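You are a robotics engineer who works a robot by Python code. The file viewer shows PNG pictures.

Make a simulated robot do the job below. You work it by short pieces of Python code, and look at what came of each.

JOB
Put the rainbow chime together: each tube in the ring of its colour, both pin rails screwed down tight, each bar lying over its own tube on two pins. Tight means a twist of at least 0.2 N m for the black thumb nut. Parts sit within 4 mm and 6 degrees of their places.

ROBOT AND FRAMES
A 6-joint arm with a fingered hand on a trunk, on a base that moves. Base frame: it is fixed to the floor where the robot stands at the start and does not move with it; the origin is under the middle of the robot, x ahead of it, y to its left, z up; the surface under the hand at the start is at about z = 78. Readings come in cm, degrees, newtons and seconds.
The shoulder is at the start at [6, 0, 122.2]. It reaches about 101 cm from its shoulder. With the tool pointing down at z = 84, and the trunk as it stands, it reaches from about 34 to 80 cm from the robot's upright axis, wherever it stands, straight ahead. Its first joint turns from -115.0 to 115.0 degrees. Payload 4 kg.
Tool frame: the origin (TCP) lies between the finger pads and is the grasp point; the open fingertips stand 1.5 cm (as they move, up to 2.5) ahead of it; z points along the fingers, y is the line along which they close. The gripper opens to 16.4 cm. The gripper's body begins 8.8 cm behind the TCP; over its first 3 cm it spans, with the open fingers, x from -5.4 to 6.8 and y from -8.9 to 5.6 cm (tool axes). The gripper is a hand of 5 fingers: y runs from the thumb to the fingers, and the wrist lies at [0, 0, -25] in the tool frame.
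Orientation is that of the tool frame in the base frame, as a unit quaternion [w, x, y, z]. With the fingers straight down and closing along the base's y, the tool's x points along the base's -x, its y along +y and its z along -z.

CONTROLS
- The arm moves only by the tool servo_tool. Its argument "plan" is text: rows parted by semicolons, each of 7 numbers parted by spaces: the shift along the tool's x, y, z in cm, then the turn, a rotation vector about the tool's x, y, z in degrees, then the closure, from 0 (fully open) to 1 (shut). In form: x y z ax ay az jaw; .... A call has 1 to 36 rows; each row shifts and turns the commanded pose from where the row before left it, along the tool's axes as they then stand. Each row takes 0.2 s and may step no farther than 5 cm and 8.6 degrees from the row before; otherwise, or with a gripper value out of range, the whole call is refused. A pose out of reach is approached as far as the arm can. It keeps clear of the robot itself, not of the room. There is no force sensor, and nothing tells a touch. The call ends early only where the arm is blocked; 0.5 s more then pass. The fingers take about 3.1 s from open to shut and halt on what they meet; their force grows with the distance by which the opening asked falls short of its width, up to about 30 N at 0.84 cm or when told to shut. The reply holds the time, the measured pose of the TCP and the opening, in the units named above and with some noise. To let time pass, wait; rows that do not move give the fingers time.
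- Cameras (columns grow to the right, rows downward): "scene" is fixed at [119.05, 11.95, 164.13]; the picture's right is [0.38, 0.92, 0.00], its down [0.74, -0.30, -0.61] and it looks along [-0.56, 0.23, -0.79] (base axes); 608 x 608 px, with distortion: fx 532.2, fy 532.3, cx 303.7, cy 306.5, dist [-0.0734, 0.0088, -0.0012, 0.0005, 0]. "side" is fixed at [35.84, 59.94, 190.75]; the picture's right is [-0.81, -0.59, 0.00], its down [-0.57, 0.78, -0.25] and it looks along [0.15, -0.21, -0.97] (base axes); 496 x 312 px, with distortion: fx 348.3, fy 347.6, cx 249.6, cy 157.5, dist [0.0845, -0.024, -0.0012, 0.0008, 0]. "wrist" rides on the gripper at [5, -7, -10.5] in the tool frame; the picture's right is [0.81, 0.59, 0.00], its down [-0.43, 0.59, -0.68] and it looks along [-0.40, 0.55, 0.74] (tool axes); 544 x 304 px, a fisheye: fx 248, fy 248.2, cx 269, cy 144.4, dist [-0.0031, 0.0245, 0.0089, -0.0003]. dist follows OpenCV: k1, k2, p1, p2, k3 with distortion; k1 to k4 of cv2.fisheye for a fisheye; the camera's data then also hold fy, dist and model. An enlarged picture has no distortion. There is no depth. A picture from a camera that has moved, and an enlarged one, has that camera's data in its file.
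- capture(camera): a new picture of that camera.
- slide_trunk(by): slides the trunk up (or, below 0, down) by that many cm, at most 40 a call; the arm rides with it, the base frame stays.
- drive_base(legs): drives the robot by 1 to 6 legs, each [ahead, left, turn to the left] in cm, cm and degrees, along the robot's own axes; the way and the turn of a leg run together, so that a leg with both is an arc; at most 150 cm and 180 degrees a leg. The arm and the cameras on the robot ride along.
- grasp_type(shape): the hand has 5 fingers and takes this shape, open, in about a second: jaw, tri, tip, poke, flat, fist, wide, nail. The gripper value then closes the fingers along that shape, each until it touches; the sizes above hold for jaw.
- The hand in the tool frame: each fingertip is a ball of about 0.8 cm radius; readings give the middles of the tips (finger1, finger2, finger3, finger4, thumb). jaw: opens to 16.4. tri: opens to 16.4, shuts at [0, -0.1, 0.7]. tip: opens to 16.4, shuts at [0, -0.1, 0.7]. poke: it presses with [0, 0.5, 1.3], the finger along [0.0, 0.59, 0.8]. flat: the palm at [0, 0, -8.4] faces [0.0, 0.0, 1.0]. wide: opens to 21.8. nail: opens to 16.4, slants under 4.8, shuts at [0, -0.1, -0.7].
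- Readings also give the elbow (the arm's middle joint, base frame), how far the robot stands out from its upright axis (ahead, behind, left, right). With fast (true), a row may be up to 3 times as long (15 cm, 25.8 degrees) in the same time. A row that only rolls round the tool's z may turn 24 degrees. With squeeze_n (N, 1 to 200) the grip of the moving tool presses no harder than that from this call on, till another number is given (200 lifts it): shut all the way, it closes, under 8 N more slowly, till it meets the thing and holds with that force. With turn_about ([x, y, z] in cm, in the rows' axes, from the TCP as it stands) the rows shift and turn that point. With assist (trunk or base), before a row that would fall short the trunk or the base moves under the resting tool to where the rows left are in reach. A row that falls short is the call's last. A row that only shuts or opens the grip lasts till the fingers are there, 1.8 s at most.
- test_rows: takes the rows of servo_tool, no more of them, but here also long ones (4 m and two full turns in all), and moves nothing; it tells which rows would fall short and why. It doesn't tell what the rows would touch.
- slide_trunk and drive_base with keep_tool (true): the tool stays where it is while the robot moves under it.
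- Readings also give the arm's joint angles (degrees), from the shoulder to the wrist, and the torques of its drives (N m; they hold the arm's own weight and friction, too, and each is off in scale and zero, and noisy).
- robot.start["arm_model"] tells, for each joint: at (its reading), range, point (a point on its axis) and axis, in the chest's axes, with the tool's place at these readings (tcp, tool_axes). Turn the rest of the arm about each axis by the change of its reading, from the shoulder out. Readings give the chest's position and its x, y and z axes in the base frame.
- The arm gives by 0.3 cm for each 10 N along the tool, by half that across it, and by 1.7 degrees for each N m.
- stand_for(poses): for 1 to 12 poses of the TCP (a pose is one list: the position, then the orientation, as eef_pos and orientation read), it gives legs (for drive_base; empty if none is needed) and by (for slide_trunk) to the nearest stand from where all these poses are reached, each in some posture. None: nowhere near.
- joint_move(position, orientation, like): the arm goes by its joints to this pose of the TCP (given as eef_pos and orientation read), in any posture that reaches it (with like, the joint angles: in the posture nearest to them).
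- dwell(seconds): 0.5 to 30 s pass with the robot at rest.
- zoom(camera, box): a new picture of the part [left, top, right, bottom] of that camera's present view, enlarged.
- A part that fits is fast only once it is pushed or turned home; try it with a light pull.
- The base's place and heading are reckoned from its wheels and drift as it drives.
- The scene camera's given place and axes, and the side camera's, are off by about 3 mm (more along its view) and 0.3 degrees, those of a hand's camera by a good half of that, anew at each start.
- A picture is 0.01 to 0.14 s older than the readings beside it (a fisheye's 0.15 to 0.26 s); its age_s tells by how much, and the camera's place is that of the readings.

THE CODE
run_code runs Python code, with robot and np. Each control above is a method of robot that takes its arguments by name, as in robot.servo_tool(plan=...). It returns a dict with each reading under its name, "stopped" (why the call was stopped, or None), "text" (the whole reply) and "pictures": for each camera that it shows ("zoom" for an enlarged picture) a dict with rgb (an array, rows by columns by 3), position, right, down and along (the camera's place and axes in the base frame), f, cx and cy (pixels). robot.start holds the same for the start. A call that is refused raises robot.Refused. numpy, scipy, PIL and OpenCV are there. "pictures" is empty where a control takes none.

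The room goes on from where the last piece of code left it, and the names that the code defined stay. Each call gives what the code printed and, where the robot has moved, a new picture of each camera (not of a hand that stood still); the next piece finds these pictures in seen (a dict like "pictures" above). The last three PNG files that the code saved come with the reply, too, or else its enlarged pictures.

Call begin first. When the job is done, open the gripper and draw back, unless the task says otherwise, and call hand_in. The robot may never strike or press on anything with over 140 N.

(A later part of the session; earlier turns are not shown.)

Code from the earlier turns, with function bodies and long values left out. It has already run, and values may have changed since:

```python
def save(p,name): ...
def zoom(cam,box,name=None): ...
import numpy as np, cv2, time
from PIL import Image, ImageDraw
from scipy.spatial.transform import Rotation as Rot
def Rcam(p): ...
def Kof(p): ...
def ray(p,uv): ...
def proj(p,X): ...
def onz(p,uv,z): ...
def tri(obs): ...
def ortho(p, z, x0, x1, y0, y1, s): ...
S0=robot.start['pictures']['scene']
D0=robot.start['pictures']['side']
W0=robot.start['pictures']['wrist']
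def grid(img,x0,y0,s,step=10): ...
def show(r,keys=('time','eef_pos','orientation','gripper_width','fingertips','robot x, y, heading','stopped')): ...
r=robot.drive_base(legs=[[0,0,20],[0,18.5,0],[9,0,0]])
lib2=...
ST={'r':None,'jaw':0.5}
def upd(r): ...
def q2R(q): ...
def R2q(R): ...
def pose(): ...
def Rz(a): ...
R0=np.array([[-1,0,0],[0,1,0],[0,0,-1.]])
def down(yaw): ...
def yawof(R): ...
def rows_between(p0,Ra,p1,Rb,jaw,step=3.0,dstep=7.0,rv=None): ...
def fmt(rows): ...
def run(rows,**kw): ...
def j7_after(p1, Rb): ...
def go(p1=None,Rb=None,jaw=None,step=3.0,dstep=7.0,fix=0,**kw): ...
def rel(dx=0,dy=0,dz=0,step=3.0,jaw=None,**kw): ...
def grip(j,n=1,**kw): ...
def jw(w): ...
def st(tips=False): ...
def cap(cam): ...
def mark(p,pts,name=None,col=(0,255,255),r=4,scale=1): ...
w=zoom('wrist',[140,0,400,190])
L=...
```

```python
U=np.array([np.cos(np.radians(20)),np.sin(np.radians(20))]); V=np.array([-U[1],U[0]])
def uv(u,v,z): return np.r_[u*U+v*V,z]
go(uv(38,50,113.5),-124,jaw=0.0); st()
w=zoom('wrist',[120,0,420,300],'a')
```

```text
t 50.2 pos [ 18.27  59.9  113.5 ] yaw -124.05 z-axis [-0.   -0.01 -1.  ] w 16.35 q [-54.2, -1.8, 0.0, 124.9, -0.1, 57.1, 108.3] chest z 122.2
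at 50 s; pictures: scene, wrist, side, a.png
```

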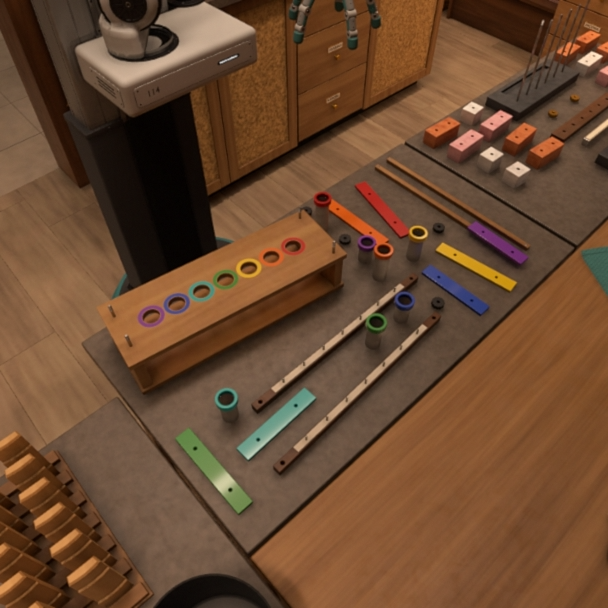

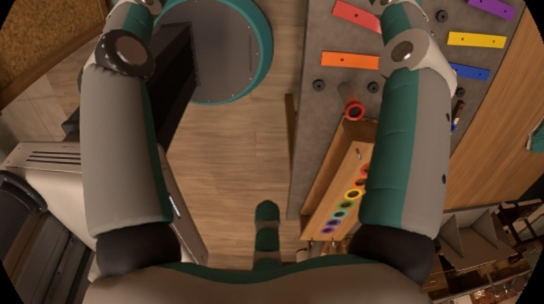

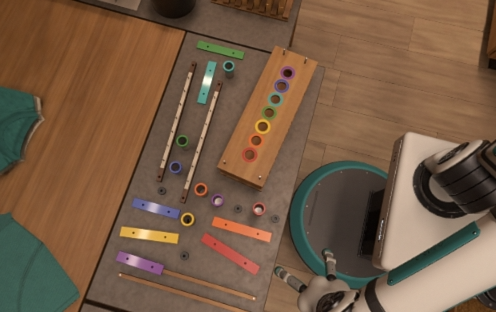

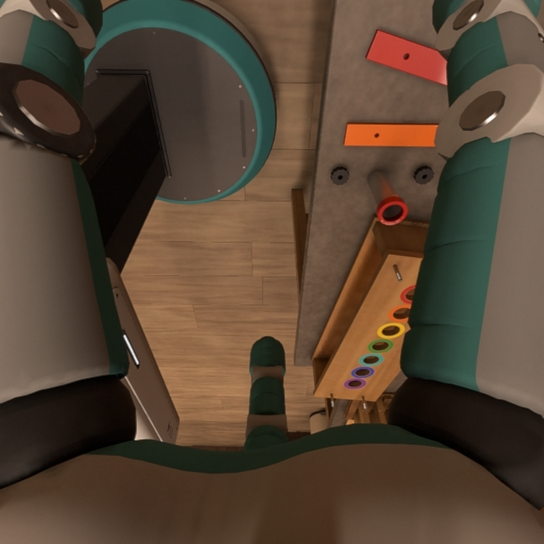

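```python
r=upd(robot.drive_base(legs=[[6,0,0]])); print(r['text'])
print(robot.test_rows(plan=fmt([[0,0,5,0,0,0,0]]))['text'])
```

```text
time: 51.6
eef_pos: [24.06, 62.05, 113.7]
orientation: [0.001, 0.882, 0.471, 0.0]
gripper_width: 16.35
shape: jaw
fingertips: [[8.64, -2.87, 0.67], [5.22, 7.33, 0.62], [-5.29, 7.29, 0.56], [-8.63, -2.83, 0.62], [0.03, -8.98, 0.77]]
joint angles: [-54.0, -1.9, 0.0, 125.1, 0.1, 56.8, 107.9]
joint torques: [-0.7, -11.42, 0.41, -8.97, 0.23, -0.08, -0.05]
elbow: [14.3, 27.31, 157.56]
trunk travel left (down, up): [-75.0, 24.0]
robot x, y, heading: [7.77, 22.57, 20.1]
stands out: [38.4, 33.3, 43.3, 30.8]
chest position: [7.88, 22.78, 122.19]
chest axes: [[0.9392, 0.3434, -0.0007], [-0.3434, 0.9392, -0.0018], [0.0001, 0.0019, 1.0]]
every row is in reach
fingertips at the last pose, as now bent (base frame): [[26.6, 70.8, 107.9], [33.1, 62.4, 108.0], [27.2, 53.6, 108.0], [17.0, 56.5, 108.0], [16.6, 67.1, 107.9]]
at 52 s; pictures: scene, wrist, side
```

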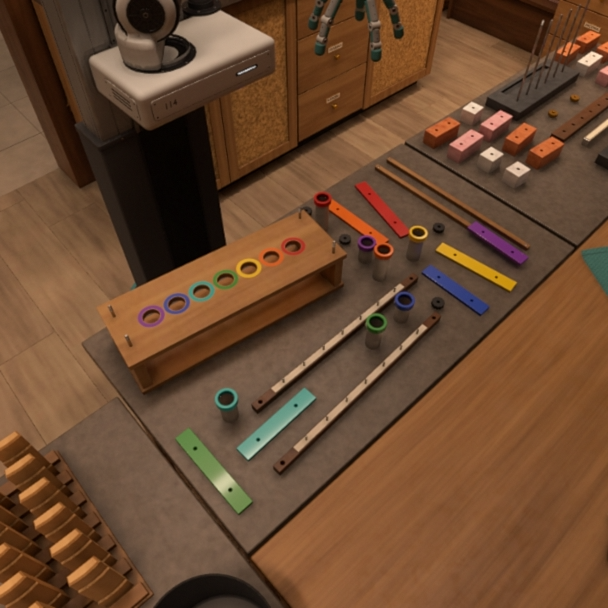

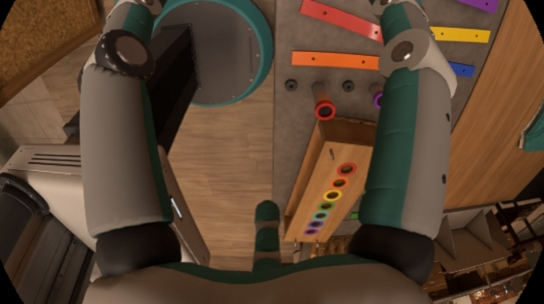

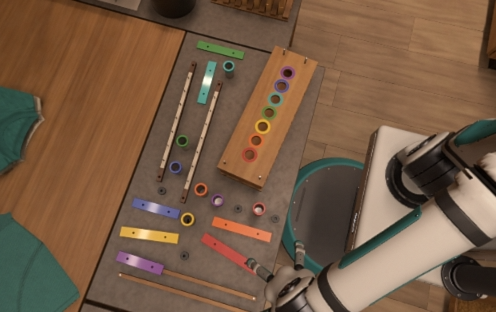

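```python
lib3 = r'''
RAW={'scene':S0,'side':D0}
def look(cam,X,half=None,px=None,name=None):
    # zoom on a point (in the given camera's nominal frame)
    base=RAW[cam] if cam!='wrist' else cap('wrist')
    H,W=base['rgb'].shape[:2]
    u,v=proj(base,X)
    if px is None:
        px=base['f']*half/np.linalg.norm(np.array(X)-base['position'])
    px=max(px,W/12+1)
    py=px*H/W if cam=='side' else px
    l=np.clip(u-px,0,W-2*px); t=np.clip(v-py,0,H-2*py)
    return zoom(cam,[round(l),round(t),round(l+2*px),round(t+2*py)],name)
def patch(p,X,half,s=60):
    return ortho(p,X[2],X[0]-half,X[0]+half-1e-6,X[1]-half,X[1]+half-1e-6,s)
def tile(ims,n,labels=None):
    h=max(i.shape[0] for i in ims); w=max(i.shape[1] for i in ims); m=(len(ims)+n-1)//n
    out=np.zeros((m*(h+2),n*(w+2),3),np.uint8)
    for k,i in enumerate(ims): out[(k//n)*(h+2):(k//n)*(h+2)+i.shape[0],(k%n)*(w+2):(k%n)*(w+2)+i.shape[1]]=i
    if labels:
        im=Image.fromarray(out); d=ImageDraw.Draw(im)
        for k,l in enumerate(labels): d.text(((k%n)*(w+2)+2,(k//n)*(h+2)+2),str(l),fill=(255,255,255))
        out=np.array(im)
    return out
def bright(im,g=0.65): return (255*(im/255.)**g).astype(np.uint8)
'''
open('lib3.py','w').write(lib3); exec(lib3)
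t0=time.time()
ims=[bright(look('scene',X,5)['rgb']) for X in [[56.2,44,90],[46,52,82],[69,59,81],[62,2,90]]]
print(time.time()-t0)
save(tile(ims,2),'a.png')
```

```text
5.494327545166016
at 52 s; pictures: a.png
```

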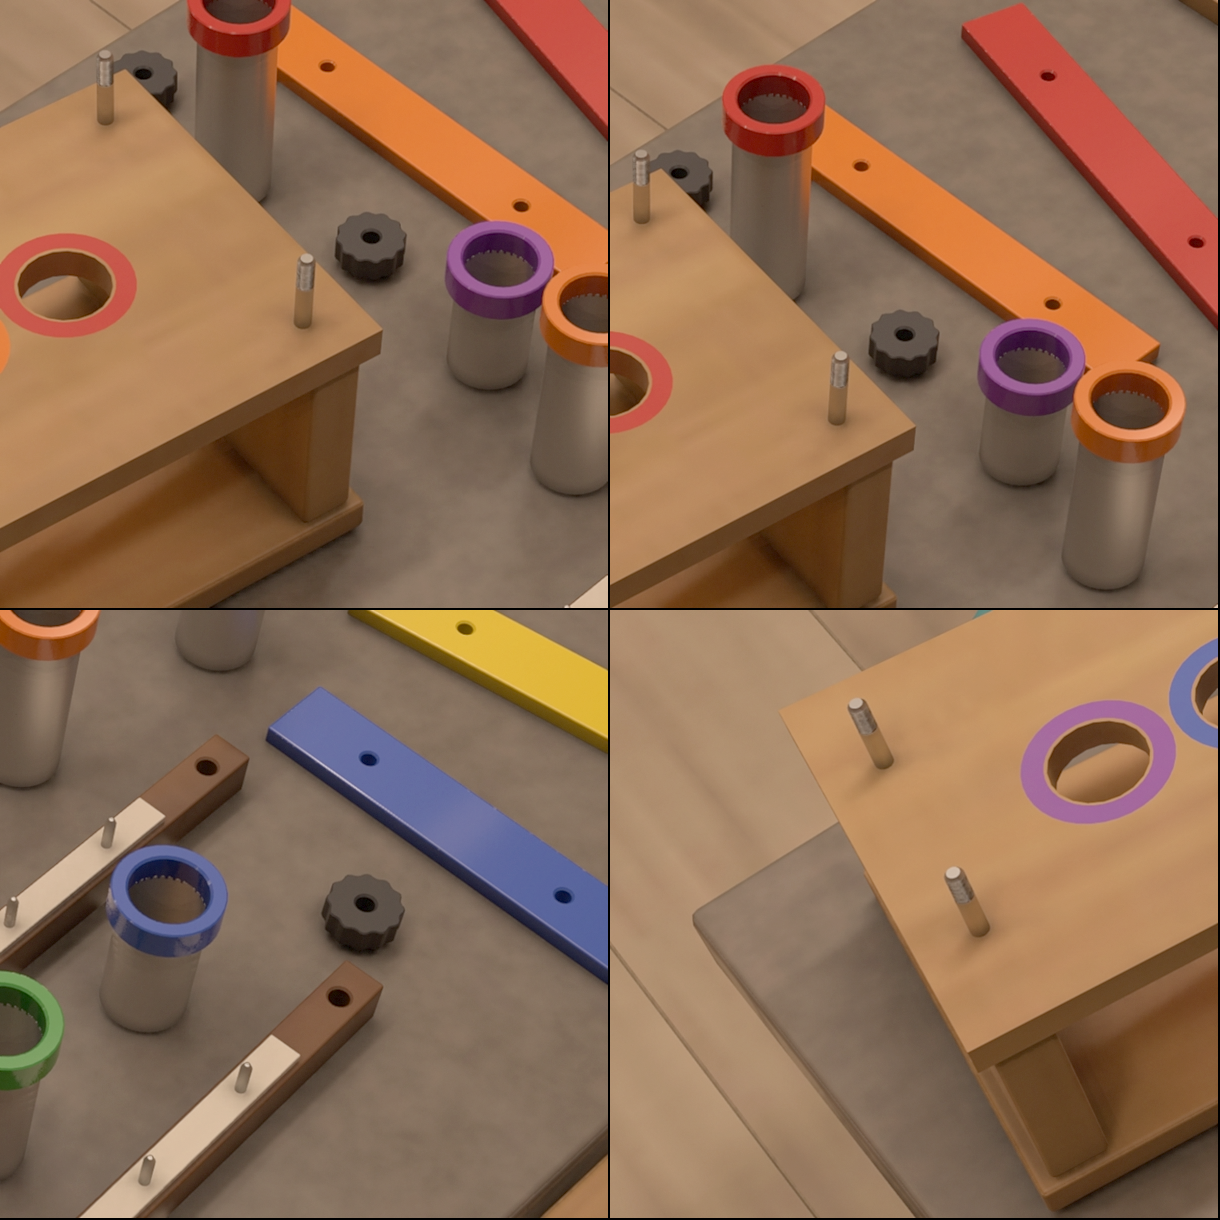

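```python
lib4 = r'''
from scipy.ndimage import map_coordinates, gaussian_filter
from scipy.optimize import least_squares
def sample(p,P):
    uvv=proj(p,P.reshape(-1,3)); im=p['rgb'].astype(np.float32)
    H,W=im.shape[:2]
    out=cv2.remap(im,uvv[:,0].astype(np.float32).reshape(P.shape[:-1]),uvv[:,1].astype(np.float32).reshape(P.shape[:-1]),cv2.INTER_LINEAR,borderMode=cv2.BORDER_REPLICATE)
    ok=((uvv[:,0]>1)&(uvv[:,0]<W-2)&(uvv[:,1]>1)&(uvv[:,1]<H-2)).reshape(P.shape[:-1])
    return out,ok
def coarse(p,X,r,search=0.8,s=30,R=np.eye(3)):
    # best centre of a circle of radius r by summed radial colour change
    h=search+r+0.3; g=np.arange(-h,h+1e-6,1/s); A,B=np.meshgrid(g,g,indexing='ij')
    P=np.array(X)+A[...,None]*R[:,0]+B[...,None]*R[:,1]
    im,ok=sample(p,P); im=np.sqrt(np.maximum(im,0)); im=cv2.GaussianBlur(im,(0,0),1.0)
    ga=np.gradient(im,axis=0); gb=np.gradient(im,axis=1)
    n=int(search*s); c=len(g)//2; acc=np.zeros((2*n+1,2*n+1,3))
    for t in np.linspace(0,2*np.pi,48,endpoint=False):
        i=c+int(round(r*s*np.cos(t))); j=c+int(round(r*s*np.sin(t)))
        d=ga[i-n:i+n+1,j-n:j+n+1]*np.cos(t)+gb[i-n:i+n+1,j-n:j+n+1]*np.sin(t)
        acc+=np.clip(d,-0.25,0.25)
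    sc=np.linalg.norm(acc,axis=2); i,j=np.unravel_index(sc.argmax(),sc.shape)
    return np.array(X)+g[c+i-n]*R[:,0]+g[c+j-n]*R[:,1], sc.max()/48
def fitcirc(p,X,r,search=0.8,band=0.13,R=np.eye(3),arc=None,fixr=False,sig=0.02):
    X=np.array(X,float)
    if search>0: X,sc=coarse(p,X,r,search,R=R)
    th=np.linspace(0,2*np.pi,90,endpoint=False) if arc is None else np.radians(np.linspace(arc[0],arc[1],60))
    r0=r
    for it in range(3):
        rr=np.arange(r-band,r+band,0.005)
        D=np.cos(th)[:,None]*R[:,0]+np.sin(th)[:,None]*R[:,1]
        P=X+rr[None,:,None]*D[:,None,:]
        im,ok=sample(p,P); im=np.sqrt(np.maximum(im,0))
        g=gaussian_filter(im,(0.7,sig/0.005,0),order=(0,1,0),mode='nearest')
        m=np.linalg.norm(g,axis=2); k=m.argmax(1); good=ok.all(1)&(k>1)&(k<len(rr)-2)&(m.max(1)>0.25*np.median(m.max(1)))
        if good.sum()<15: return None
        pts=(rr[k][:,None]*np.c_[np.cos(th),np.sin(th)])[good]
        f=lambda v: np.hypot(pts[:,0]-v[0],pts[:,1]-v[1])-(r0 if fixr else v[2])
        s=least_squares(f,[0,0,r],loss='cauchy',f_scale=0.015)
        X=X+s.x[0]*R[:,0]+s.x[1]*R[:,1]; r=r0 if fixr else s.x[2]
    res=np.abs(f(s.x)); 
    return dict(X=X,r=r,inl=(res<0.025).sum()/len(th),uv=proj(p,X))
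def showfit(p,f,half=None,s=None,R=np.eye(3)):
    half=half or f['r']*1.3+0.3; s=s or 100/half
    g=np.arange(-half,half,1/s); A,B=np.meshgrid(g,g,indexing='ij')
    im,ok=sample(p,f['X']+A[...,None]*R[:,0]+B[...,None]*R[:,1]); im=bright(np.clip(im,0,255))
    im=np.ascontiguousarray(im)
    for t in np.linspace(0,2*np.pi,24,endpoint=False):
        i=int(round((half+f['r']*np.cos(t))*s)); j=int(round((half+f['r']*np.sin(t))*s))
        if 0<=i<im.shape[0] and 0<=j<im.shape[1]: im[max(i-1,0):i+1,max(j-1,0):j+1]=(0,255,255)
    return im
'''
open('lib4.py','w').write(lib4); exec(lib4)
COL=['red','orange','yellow','green','teal','blue','purple']
LM={}
for c,xy in zip(COL,[(51.84,37.49),(52.82,32.7),(53.84,27.84),(55.02,22.91),(56.01,18.03),(57.05,13.15),(58.1,8.25)]): LM['ring_'+c]=(np.r_[xy,89.25],2.3)
for c,a,b,z in [('green',(80.3,8.3),(89.1,11.7),80),('teal',(82.7,18.7),(79.2,27.0),80),('blue',(63.2,65.6),(71.1,68.6),80),('yellow',(59.07,72.09),(67.83,76.74),80),('red',(34.46,63.85),(45.26,64.88),80),('orange',(36.4,54.7),(46.2,58.3),80),('purple',(56.37,80.79),(63.94,83.26),81.2)]:
    LM['bar_'+c+'0']=(np.r_[a,z],0.33); LM['bar_'+c+'1']=(np.r_[b,z],0.33)
for n,xy in zip(['railA0','railB0','railA1','railB1'],[(61.96,59.48),(72.48,58.6),(76.6,21.2),(88.3,20.8)]): LM[n]=(np.r_[xy,80.9],0.38)
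OBS=[]; FIX={'scene':{},'side':{}}
for cam in ['scene','side']:
    ims=[];labs=[]
    for n,(X,r) in LM.items():
        p=None
        for q in FIX[cam].values():
            u,v=proj(q,X); H,W=q['rgb'].shape[:2]; m=q['f']*(r+1.2)/100
            if m<u<W-m and m<v<H-m: p=q
        if p is None: p=look(cam,X,3); 
        FIX[cam][n]=p
        f=fitcirc(p,X,r,0.8)
        if f is None: print(cam,n,'fail'); continue
        OBS.append((cam,n,p,f)); ims.append(showfit(p,f)); labs.append('%s r%.3f %.2f'%(n,f['r'],f['inl']))
    save(tile(ims,7,labs),cam+'.png')
```

```text
at 52 s; pictures: scene.png, side.png
```

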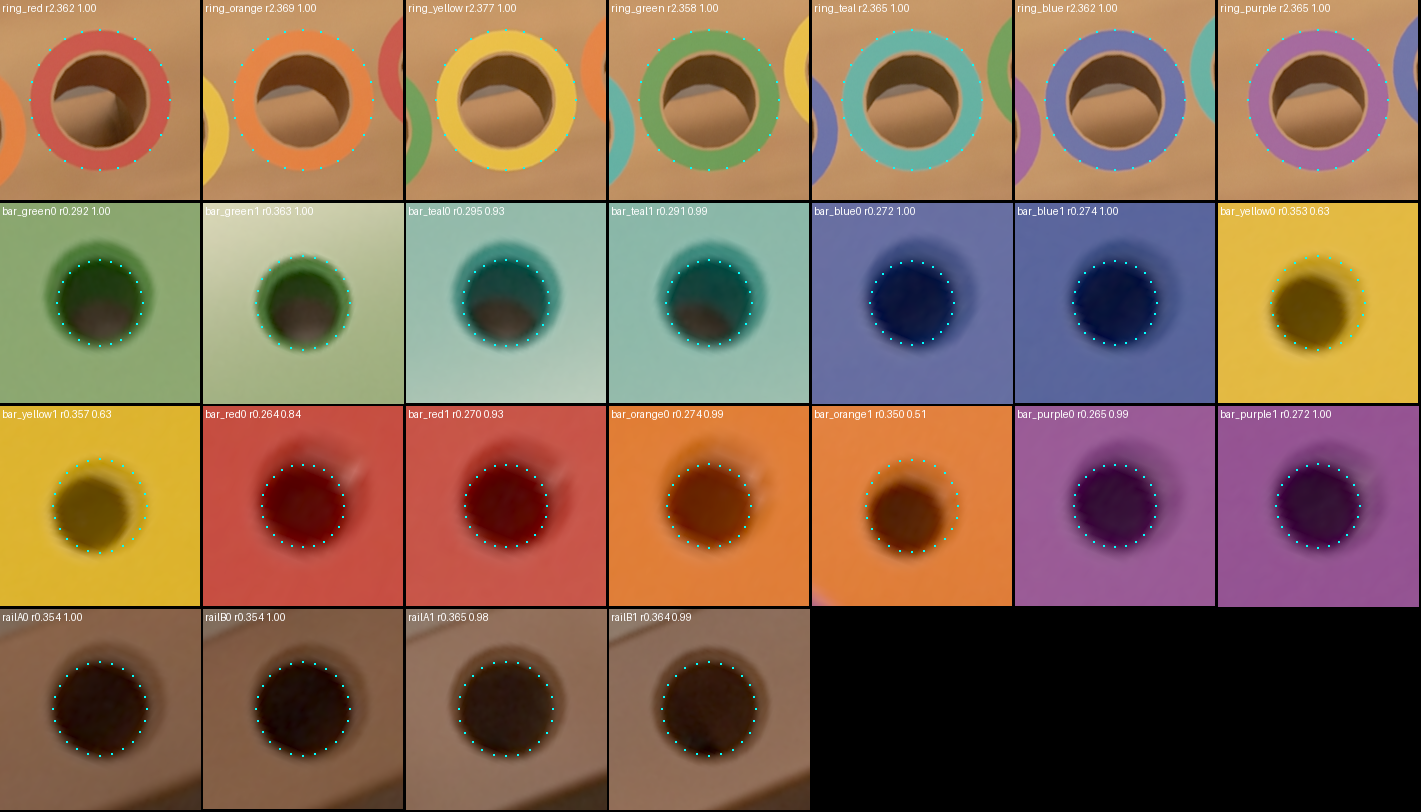

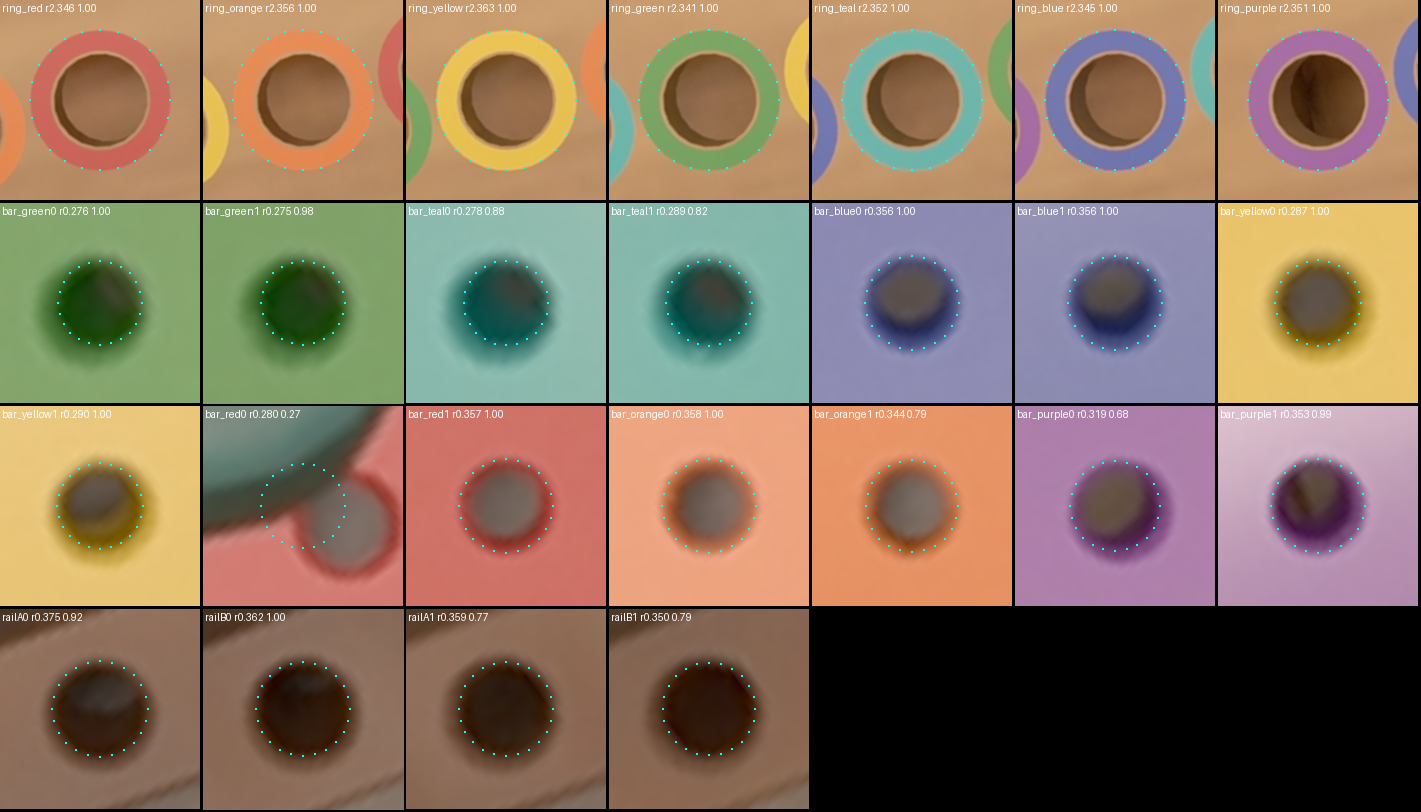

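```python
# first landmark estimates from the two fixed cameras
for n in LM:
    o=[(p,f['uv']) for cam,m,p,f in OBS if m==n and f['inl']>0.5]
    if len(o)==2:
        X,res=tri(o); LM[n]=(X,LM[n][1])
    print(n,LM[n][0],res)
go(uv(58,20,110),-124); go([58,33,106],-140); st()
w=zoom('wrist',[150,0,390,240]); 
mark(w,[v[0] for v in LM.values()],'a',scale=2)
```

```text
ring_red [51.89 37.51 89.3 ] [0.18 0.18]
ring_orange [52.91 32.64 89.28] [0.18 0.18]
ring_yellow [53.92 27.77 89.23] [0.18 0.18]
ring_green [54.94 22.89 89.21] [0.19 0.19]
ring_teal [55.95 18.01 89.18] [0.19 0.19]
ring_blue [56.98 13.13 89.16] [0.19 0.19]
ring_purple [57.99  8.25 89.14] [0.19 0.19]
bar_green0 [80.14  8.43 79.49] [0.12 0.12]
bar_green1 [88.98 11.74 79.55] [0.1 0.1]
bar_teal0 [82.61 18.74 79.51] [0.11 0.11]
bar_teal1 [79.11 27.   79.56] [0.11 0.11]
bar_blue0 [63.18 65.53 79.85] [0.1 0.1]
bar_blue1 [71.08 68.48 79.84] [0.09 0.09]
bar_yellow0 [59.05 72.1  79.98] [0.08 0.08]
bar_yellow1 [67.81 76.77 79.95] [0.04 0.04]
bar_red0 [34.46 63.85 80.  ] [0.04 0.04]
bar_red1 [45.33 64.84 79.92] [0.14 0.14]
bar_orange0 [36.41 54.62 79.9 ] [0.19 0.19]
bar_orange1 [46.17 58.2  79.94] [0.16 0.16]
bar_purple0 [56.38 80.8  81.14] [0.06 0.06]
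bar_purple1 [63.93 83.29 81.13] [0.06 0.06]
railA0 [61.94 59.48 80.78] [0.1 0.1]
railB0 [72.41 58.59 80.73] [0.09 0.09]
railA1 [76.57 21.37 80.54] [0.13 0.13]
railB1 [88.31 20.96 80.54] [0.09 0.09]
t 56.2 pos [ 58.42  33.08 106.14] yaw -140.23 z-axis [-0.  0. -1.] w 16.35 q [9.7, 14.9, 0.0, 116.9, 0.1, 48.2, 60.6] chest z 122.15
at 56 s; pictures: scene, wrist, side, a.png
```

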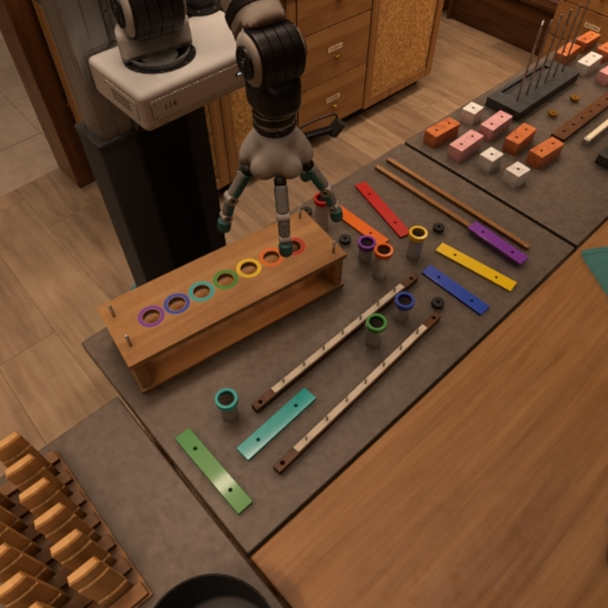

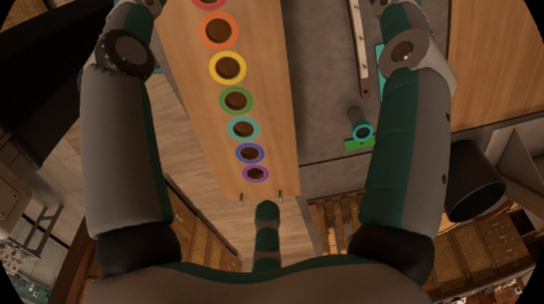

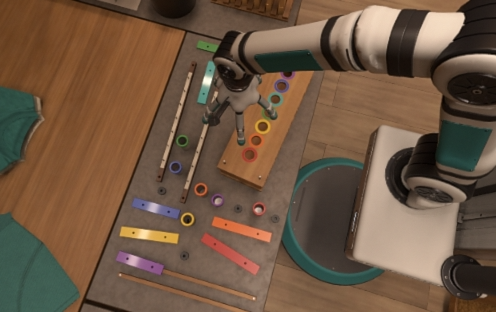

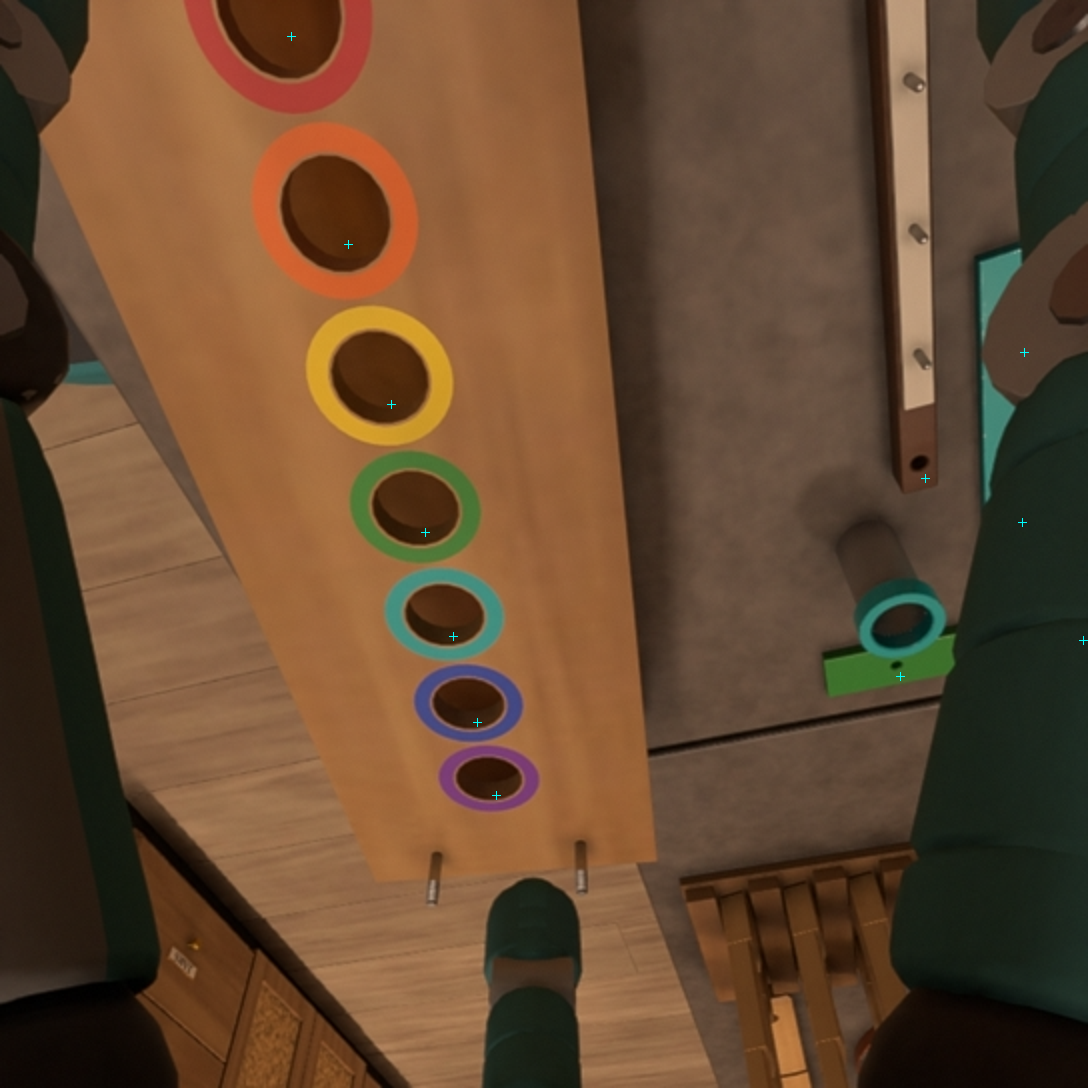

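```python
upd(robot.dwell(seconds=0.5)); st()
upd(robot.dwell(seconds=1.0)); st()
grip(0); st()
go([58,33,106],-140); st()
go([58,33,106],-140); st()
rel(dx=5); st(); upd(robot.dwell(seconds=0.5)); st()
rel(dx=-5); st(); upd(robot.dwell(seconds=0.5)); st()
rel(dy=0.1); st(); rel(dy=0.1); st(); rel(dy=-0.1); st(); rel(dy=-0.1); st()
```

```text
t 56.7 pos [ 58.45  33.1  106.1 ] yaw -140.23 z-axis [-0. -0. -1.] w 16.35 q [9.6, 14.9, 0.0, 116.9, 0.1, 48.2, 60.7] chest z 122.15
t 57.7 pos [ 58.45  33.1  106.11] yaw -140.23 z-axis [-0. -0. -1.] w 16.35 q [9.6, 14.9, 0.0, 116.9, 0.1, 48.2, 60.7] chest z 122.15
t 57.9 pos [ 58.45  33.1  106.1 ] yaw -140.23 z-axis [-0. -0. -1.] w 16.35 q [9.6, 14.9, 0.0, 116.9, 0.1, 48.2, 60.7] chest z 122.15
t 58.6 pos [ 57.84  32.88 106.08] yaw -140.23 z-axis [-0.  0. -1.] w 16.35 q [9.7, 14.3, 0.0, 118.0, 0.1, 47.8, 60.6] chest z 122.15
t 59.1 pos [ 58.1   33.11 106.05] yaw -139.87 z-axis [-0. -0. -1.] w 16.35 q [9.6, 14.7, 0.0, 117.5, 0.0, 47.9, 60.2] chest z 122.15
t 60.0 pos [ 62.96  32.96 105.92] yaw -139.87 z-axis [-0. -0. -1.] w 16.35 q [10.8, 21.2, 0.0, 108.3, 0.0, 50.6, 59.0] chest z 122.15
t 60.5 pos [ 63.16  32.86 105.88] yaw -139.87 z-axis [-0. -0. -1.] w 16.35 q [10.8, 21.3, 0.0, 108.2, 0.0, 50.6, 59.0] chest z 122.15
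t 61.4 pos [ 58.05  32.93 105.72] yaw -139.65 z-axis [ 0.  0. -1.] w 16.35 q [9.7, 14.7, 0.0, 117.8, 0.0, 47.5, 60.2] chest z 122.15
t 61.9 pos [ 58.02  32.96 105.74] yaw -139.87 z-axis [-0. -0. -1.] w 16.35 q [9.6, 14.8, 0.0, 117.7, 0.0, 47.6, 60.2] chest z 122.15
t 62.3 pos [ 58.08  33.   105.71] yaw -139.87 z-axis [-0. -0. -1.] w 16.35 q [9.6, 14.8, 0.0, 117.6, 0.0, 47.7, 60.2] chest z 122.15
t 62.8 pos [ 58.12  33.13 105.73] yaw -139.87 z-axis [-0. -0. -1.] w 16.35 q [9.4, 14.8, 0.0, 117.5, 0.0, 47.7, 60.4] chest z 122.15
t 63.4 pos [ 58.02  33.06 105.99] yaw -139.87 z-axis [-0. -0. -1.] w 16.35 q [9.6, 14.8, 0.0, 117.6, 0.0, 47.7, 60.3] chest z 122.15
t 63.9 pos [ 58.15  32.84 105.82] yaw -139.87 z-axis [-0. -0. -1.] w 16.35 q [9.7, 14.8, 0.0, 117.6, 0.0, 47.7, 60.2] chest z 122.15
at 64 s; pictures: scene, wrist, side
```

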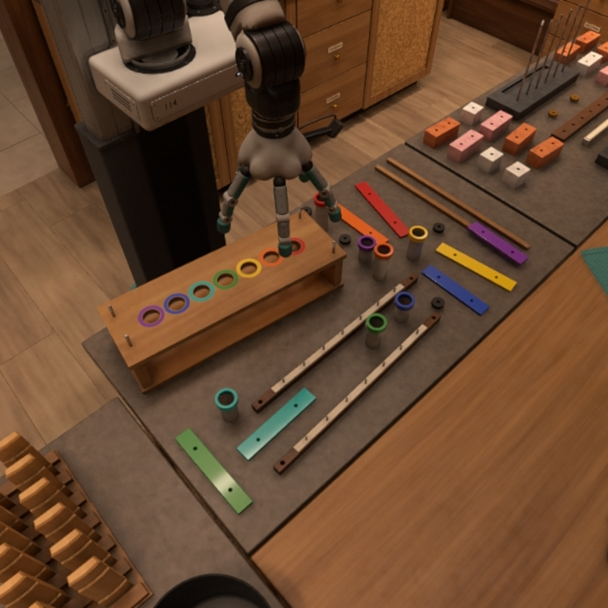

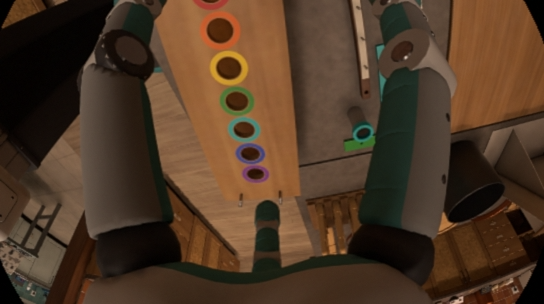

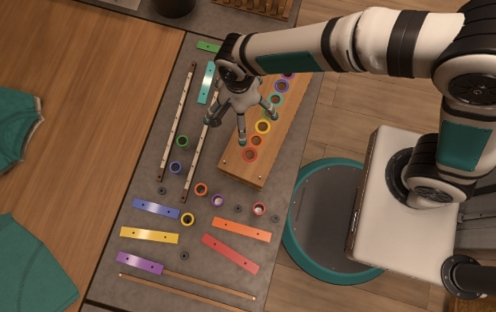

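```python
lib5 = r'''
CMD={'p':None,'R':None}; LOG=[]
def pose(): return CMD['p'].copy(),CMD['R'].copy()
def meas():
    r=ST['r']; return np.array(r['eef_pos'],float),q2R(r['orientation'])
def resid():
    p,R=meas(); return np.r_[p-CMD['p'],np.degrees(Rot.from_matrix(R@CMD['R'].T).as_rotvec())]
def run(rows,**kw):
    for i in range(0,len(rows),36):
        ch=[[round(float(v),4) for v in q] for q in rows[i:i+36]]
        r=upd(robot.servo_tool(plan=fmt(ch),**kw)); ST['jaw']=ch[-1][6]
        for q in ch:
            CMD['p']=CMD['p']+CMD['R']@np.array(q[:3]); CMD['R']=CMD['R']@Rot.from_rotvec(np.radians(q[3:6])).as_matrix()
        if r['stopped']:
            print('STOPPED:',r['stopped'],'| wanted',CMD['p'],'at',r['eef_pos']); CMD['p'],CMD['R']=meas(); LOG.clear()
            raise RuntimeError('stopped: '+str(r['stopped']))
        LOG.append((CMD['p'].copy(),CMD['R'].copy(),resid(),r['joint angles']))
    return r
def st(tips=False):
    r=ST['r']; p,R=pose()
    print('t',r['time'],'cmd',p,'yaw %.2f'%yawof(R),'res',resid(),'w',r['gripper_width'],'q',r['joint angles'],'cz',r['chest position'][2])
    if tips: print('  tips',r['fingertips'],'tq',r['joint torques'])
'''
open('lib5.py','w').write(lib5); exec(lib5)
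CMD['p']=np.array([58.09,32.94,105.83]); CMD['R']=down(-139.85)
# nominal mount from the start data
Rt0=q2R(robot.start['orientation']); print(Rcam(W0)@Rt0, Rt0.T@(W0['position']-np.array(robot.start['eef_pos'])))
al=np.array([-5,7,10.5])+np.array([0,0,0]); print(al/np.linalg.norm(al))
w=cap('wrist'); print(Rcam(w)@meas()[1], meas()[1].T@(w['position']-meas()[0]))
MR=(Rcam(W0)@Rt0+Rcam(w)@meas()[1])/2; u_,s_,v_=np.linalg.svd(MR); MR=u_@v_; MP=np.array([5,-7,-10.5])
def wcam(p,pp=None,R=None):
    if pp is None: pp,R=pose()
    q=dict(p); q['position']=pp+R@MP; A=MR@R.T; q['right'],q['down'],q['along']=A; return q
def rings_now():
    w=wcam(zoom('wrist',[180,0,300,120])); out=[]
    for c in ['orange','yellow','green']:
        f=fitcirc(w,LM['ring_'+c][0]+[-0.6,0.9,0],2.35,1.0); out.append(np.r_[f['X'][:2],f['r']])
    return np.array(out).ravel()
np.set_printoptions(precision=3)
print(rings_now())
for d in [(0.1,0,0),(0.1,0,0),(-0.1,0,0),(-0.1,0,0),(0,0.1,0),(0,-0.1,0),(0,0,0.1),(0,0,-0.1)]:
    rel(*d); print(d,rings_now(),resid())
for d in [(5,0,0),(-5,0,0),(0,5,0),(0,-5,0),(0,0,5)]:
    rel(*d); rel(*(-np.array(d))); print(d,rings_now(),resid())
    upd(robot.dwell(seconds=0.5)); print('   ',rings_now())
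```

```text
[[ 0.81  0.59 -0.  ]
 [-0.43  0.59 -0.68]
 [-0.4   0.55  0.74]] [  5.05  -7.04 -10.46]
[-0.37  0.52  0.77]
[[ 0.81  0.59  0.  ]
 [-0.43  0.6  -0.68]
 [-0.4   0.55  0.74]] [  5.01  -7.09 -10.67]
[52.557 33.34   2.291 53.545 28.597  2.297 54.54  23.858  2.283]
(0.1, 0, 0) [52.637 33.423  2.289 53.624 28.683  2.295 54.619 23.946  2.281] [-0.15   0.06  -0.02  -0.039  0.108 -0.017]
(0.1, 0, 0) [52.631 33.393  2.293 53.62  28.645  2.299 54.616 23.901  2.285] [ 0.14  -0.01  -0.12  -0.147  0.068 -0.017]
(-0.1, 0, 0) [52.422 33.422  2.294 53.412 28.672  2.3   54.408 23.926  2.286] [ 0.02   0.     0.06  -0.147  0.068 -0.017]
(-0.1, 0, 0) [52.569 33.44   2.302 53.563 28.673  2.308 54.562 23.909  2.295] [-0.08  -0.15   0.01  -0.039  0.108 -0.017]
(0, 0.1, 0) [52.547 33.511  2.3   53.539 28.747  2.306 54.539 23.988  2.293] [ 0.01   0.04  -0.05  -0.039  0.108 -0.017]
(0, -0.1, 0) [52.519 33.306  2.3   53.511 28.545  2.305 54.509 23.788  2.291] [ 0.     0.06  -0.11  -0.147  0.068 -0.017]
(0, 0, 0.1) [52.483 33.353  2.307 53.479 28.577  2.313 54.481 23.803  2.299] [-0.02   0.01  -0.12  -0.039  0.108 -0.017]
(0, 0, -0.1) [52.558 33.371  2.289 53.545 28.632  2.295 54.539 23.895  2.281] [-0.02   0.01  -0.03  -0.147  0.068 -0.017]
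(5, 0, 0) [52.428 33.472  2.292 53.416 28.729  2.298 54.411 23.991  2.283] [-0.15  -0.05  -0.06   0.     0.     0.198]
    [52.599 33.43   2.299 53.591 28.669  2.306 54.59  23.911  2.292]
(-5, 0, 0) [52.685 33.414  2.31  53.683 28.633  2.315 54.686 23.857  2.301] [-0.09  -0.03  -0.09  -0.215 -0.079 -0.017]
    [52.482 33.404  2.307 53.478 28.631  2.313 54.48  23.864  2.298]
(0, 5, 0) [52.522 33.169  2.296 53.51  28.415  2.303 54.506 23.66   2.291] [ 0.     0.    -0.04   0.079 -0.215  0.09 ]
    [52.51  33.377  2.294 53.499 28.632  2.299 54.495 23.892  2.284]
(0, -5, 0) [52.605 33.44   2.3   53.599 28.689  2.302 54.598 23.952  2.285] [-0.13   0.18  -0.19  -0.215 -0.079  0.09 ]
    [52.583 33.285  2.3   53.577 28.528  2.305 54.576 23.776  2.291]
(0, 0, 5) [52.709 33.381  2.286 53.697 28.65   2.291 54.692 23.925  2.276] [-0.22   0.12  -0.04   0.039 -0.108  0.09 ]
    [52.606 33.344  2.296 53.597 28.595  2.3   54.594 23.852  2.286]
at 79 s; pictures: scene, wrist, side, 145_zoom.png, 148_zoom.png, 150_zoom.png
```

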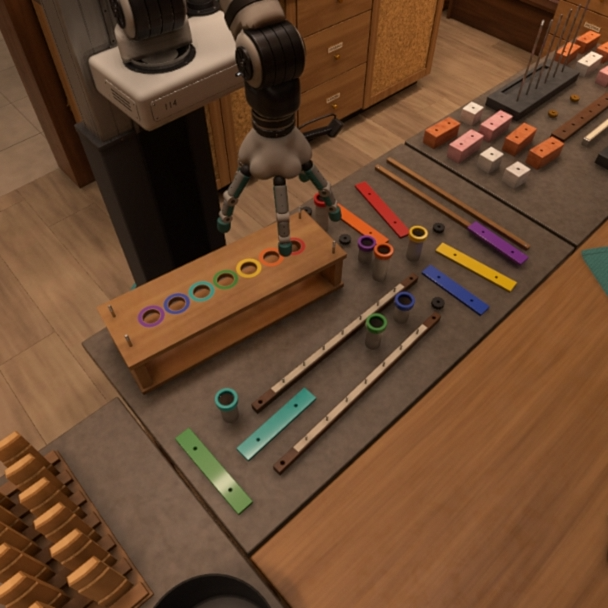

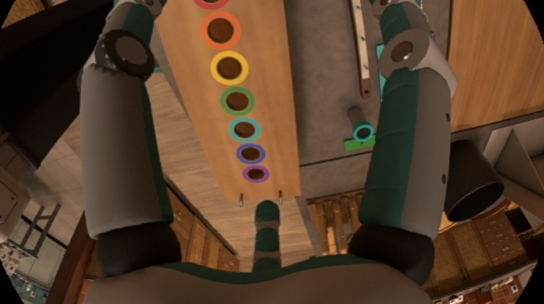

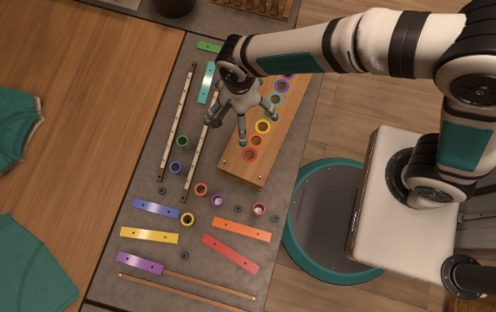

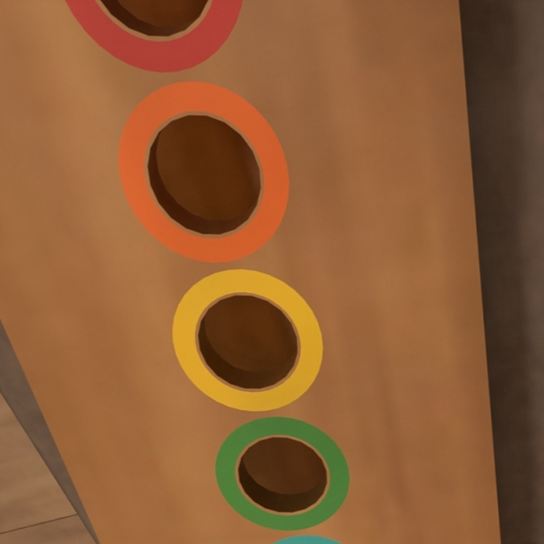

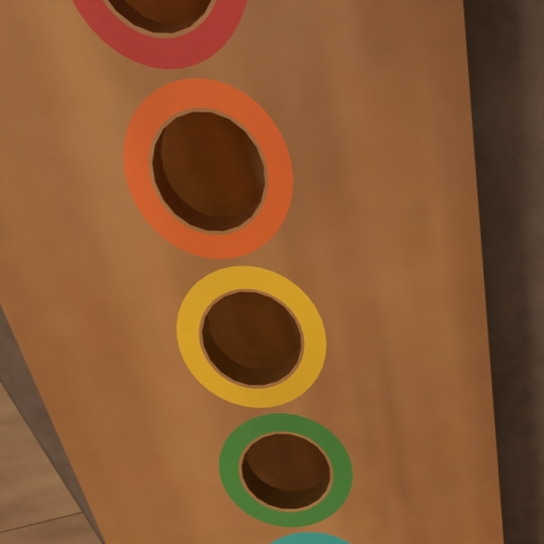

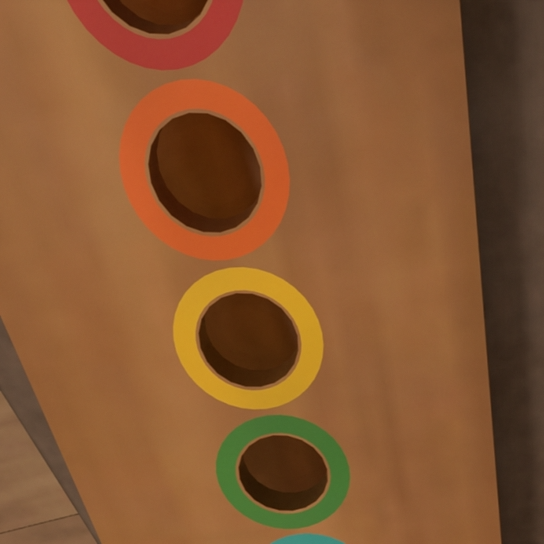

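```python
lib6 = r'''
VIEWS=[]
FREE=np.array([(170,3),(362,3),(372,60),(358,150),(348,215),(290,230),(290,192),(245,192),(245,230),(184,220),(166,100)],np.float32)
def settle(t=0.5): upd(robot.dwell(seconds=t))
def wview(names,search=0.8,est=None,half=55,store=True):
    settle(); base=wcam(cap('wrist')); zs=[]; out={}; ims=[]; labs=[]
    for n in names:
        X,r=LM[n]; X=est[n] if est and n in est else X
        if (X-base['position'])@base['along']<5: continue
        u,v=proj(base,X); rp=248*r/np.linalg.norm(X-base['position'])
        if cv2.pointPolygonTest(FREE,(float(u),float(v)),True)<rp+2: continue
        if (X-base['position'])[2]/np.linalg.norm(X-base['position'])>-0.55: continue
        p=None
        for b,q in zs:
            m=rp*1.2+8
            if b[0]+m<u<b[2]-m and b[1]+m<v<b[3]-m: p=q
        if p is None:
            t=int(np.clip(v-half,0,304-2*half)); b=[int(u-half),t,int(u+half),t+2*half]
            p=wcam(zoom('wrist',b)); zs.append((b,p))
        f=fitcirc(p,X,r,search)
        if f is None: continue
        out[n]=(p,f); ims.append(showfit(p,f)); labs.append('%d %s r%.3f %.2f'%(len(VIEWS),n,f['r'],f['inl']))
    v=dict(p=CMD['p'].copy(),R=CMD['R'].copy(),res=resid(),obs=out,ims=ims,labs=labs,q=ST['r']['joint angles'])
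    if store: VIEWS.append(v)
    return v
def lookpose(X,yaw,z,tilt=None):
    # TCP at height z so that X is seen about 20 degrees above the picture's middle
    R=down(yaw) if tilt is None else Rot.from_rotvec(np.radians(tilt)).as_matrix()@down(yaw)
    d=R@(MR.T@np.array([0,-0.3,1.])); off=R@MP
    s=(X[2]-(z+off[2]))/d[2]; return np.array(X)-s*d-off,R
'''
open('lib6.py','w').write(lib6); exec(lib6)
RN=[n for n in LM if n.startswith('ring')]
est={n:LM[n][0]+[-0.3,0.7,-0.6] for n in LM}
G=est['ring_green']
for X,yaw,z,tilt in [(G,-135,104,None),(G,-225,102,None),(est['ring_blue'],-45,102,None),(G,40,104,None),(est['ring_orange'],-45,102,None)]:
    p,R=lookpose(X,yaw,z,tilt); go(p,R); v=wview(RN,1.0,est); st()
    print('   ',{n[5:]:(np.round(f['X'][:2],2).tolist(),round(f['r'],3),round(f['inl'],2)) for n,(p,f) in v['obs'].items()})
save(tile(sum([v['ims'] for v in VIEWS],[]),8,sum([v['labs'] for v in VIEWS],[])),'a.png')
```

```text
t 80.4 cmd [ 54.051  27.514 104.   ] yaw -135.00 res [-0.201  0.216 -0.01  -0.018 -0.255 -0.227] w 16.35 q [15.9, 10.3, 0.0, 127.1, -0.1, 42.4, 49.5] cz 122.15
    {'yellow': ([53.39, 28.16], np.float64(2.35), np.float64(1.0)), 'green': ([54.44, 23.33], np.float64(2.339), np.float64(1.0)), 'teal': ([55.5, 18.48], np.float64(2.343), np.float64(1.0)), 'blue': ([56.55, 13.63], np.float64(2.34), np.float64(1.0)), 'purple': ([57.61, 8.79], np.float64(2.343), np.float64(1.0))}
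t 84.1 cmd [ 57.601  24.021 102.001] yaw 135.00 res [-0.111 -0.061 -0.061  0.018 -0.256  0.078] w 16.35 q [21.1, 17.0, 0.0, 121.4, 0.1, 41.4, 133.9] cz 122.15
    {'yellow': ([53.75, 28.21], np.float64(2.344), np.float64(1.0)), 'green': ([54.75, 23.38], np.float64(2.34), np.float64(1.0)), 'teal': ([55.75, 18.53], np.float64(2.351), np.float64(1.0))}
t 90.9 cmd [ 53.687  13.399 102.001] yaw -45.00 res [-0.137 -0.039  0.169  0.168 -0.194 -0.179] w 16.35 q [36.1, 14.3, 0.0, 125.4, 0.4, 40.3, -61.1] cz 122.25
    {'teal': ([55.3, 18.24], np.float64(2.345), np.float64(1.0)), 'blue': ([56.35, 13.4], np.float64(2.344), np.float64(1.0)), 'purple': ([57.4, 8.56], np.float64(2.347), np.float64(1.0))}
t 94.5 cmd [ 54.877  19.631 104.   ] yaw 40.00 res [-0.047  0.049  0.     0.078 -0.215  0.133] w 16.35 q [27.0, 11.7, 0.0, 125.2, 0.0, 42.9, -137.0] cz 122.25
    {'red': ([51.49, 37.44], np.float64(2.333), np.float64(1.0)), 'orange': ([52.51, 32.63], np.float64(2.339), np.float64(1.0)), 'yellow': ([53.52, 27.81], np.float64(2.35), np.float64(1.0)), 'green': ([54.53, 22.99], np.float64(2.344), np.float64(1.0)), 'teal': ([55.55, 18.15], np.float64(2.349), np.float64(1.0))}
t 98.1 cmd [ 49.68   32.915 102.001] yaw -45.00 res [-0.01  -0.005 -0.041  0.018 -0.256  0.078] w 16.35 q [7.2, 8.2, 0.0, 133.8, 0.0, 37.8, -32.4] cz 122.1
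    {'red': ([51.2, 37.68], np.float64(2.333), np.float64(1.0)), 'orange': ([52.22, 32.86], np.float64(2.338), np.float64(1.0)), 'yellow': ([53.24, 28.03], np.float64(2.341), np.float64(1.0))}
at 98 s; pictures: scene, wrist, side, a.png
```

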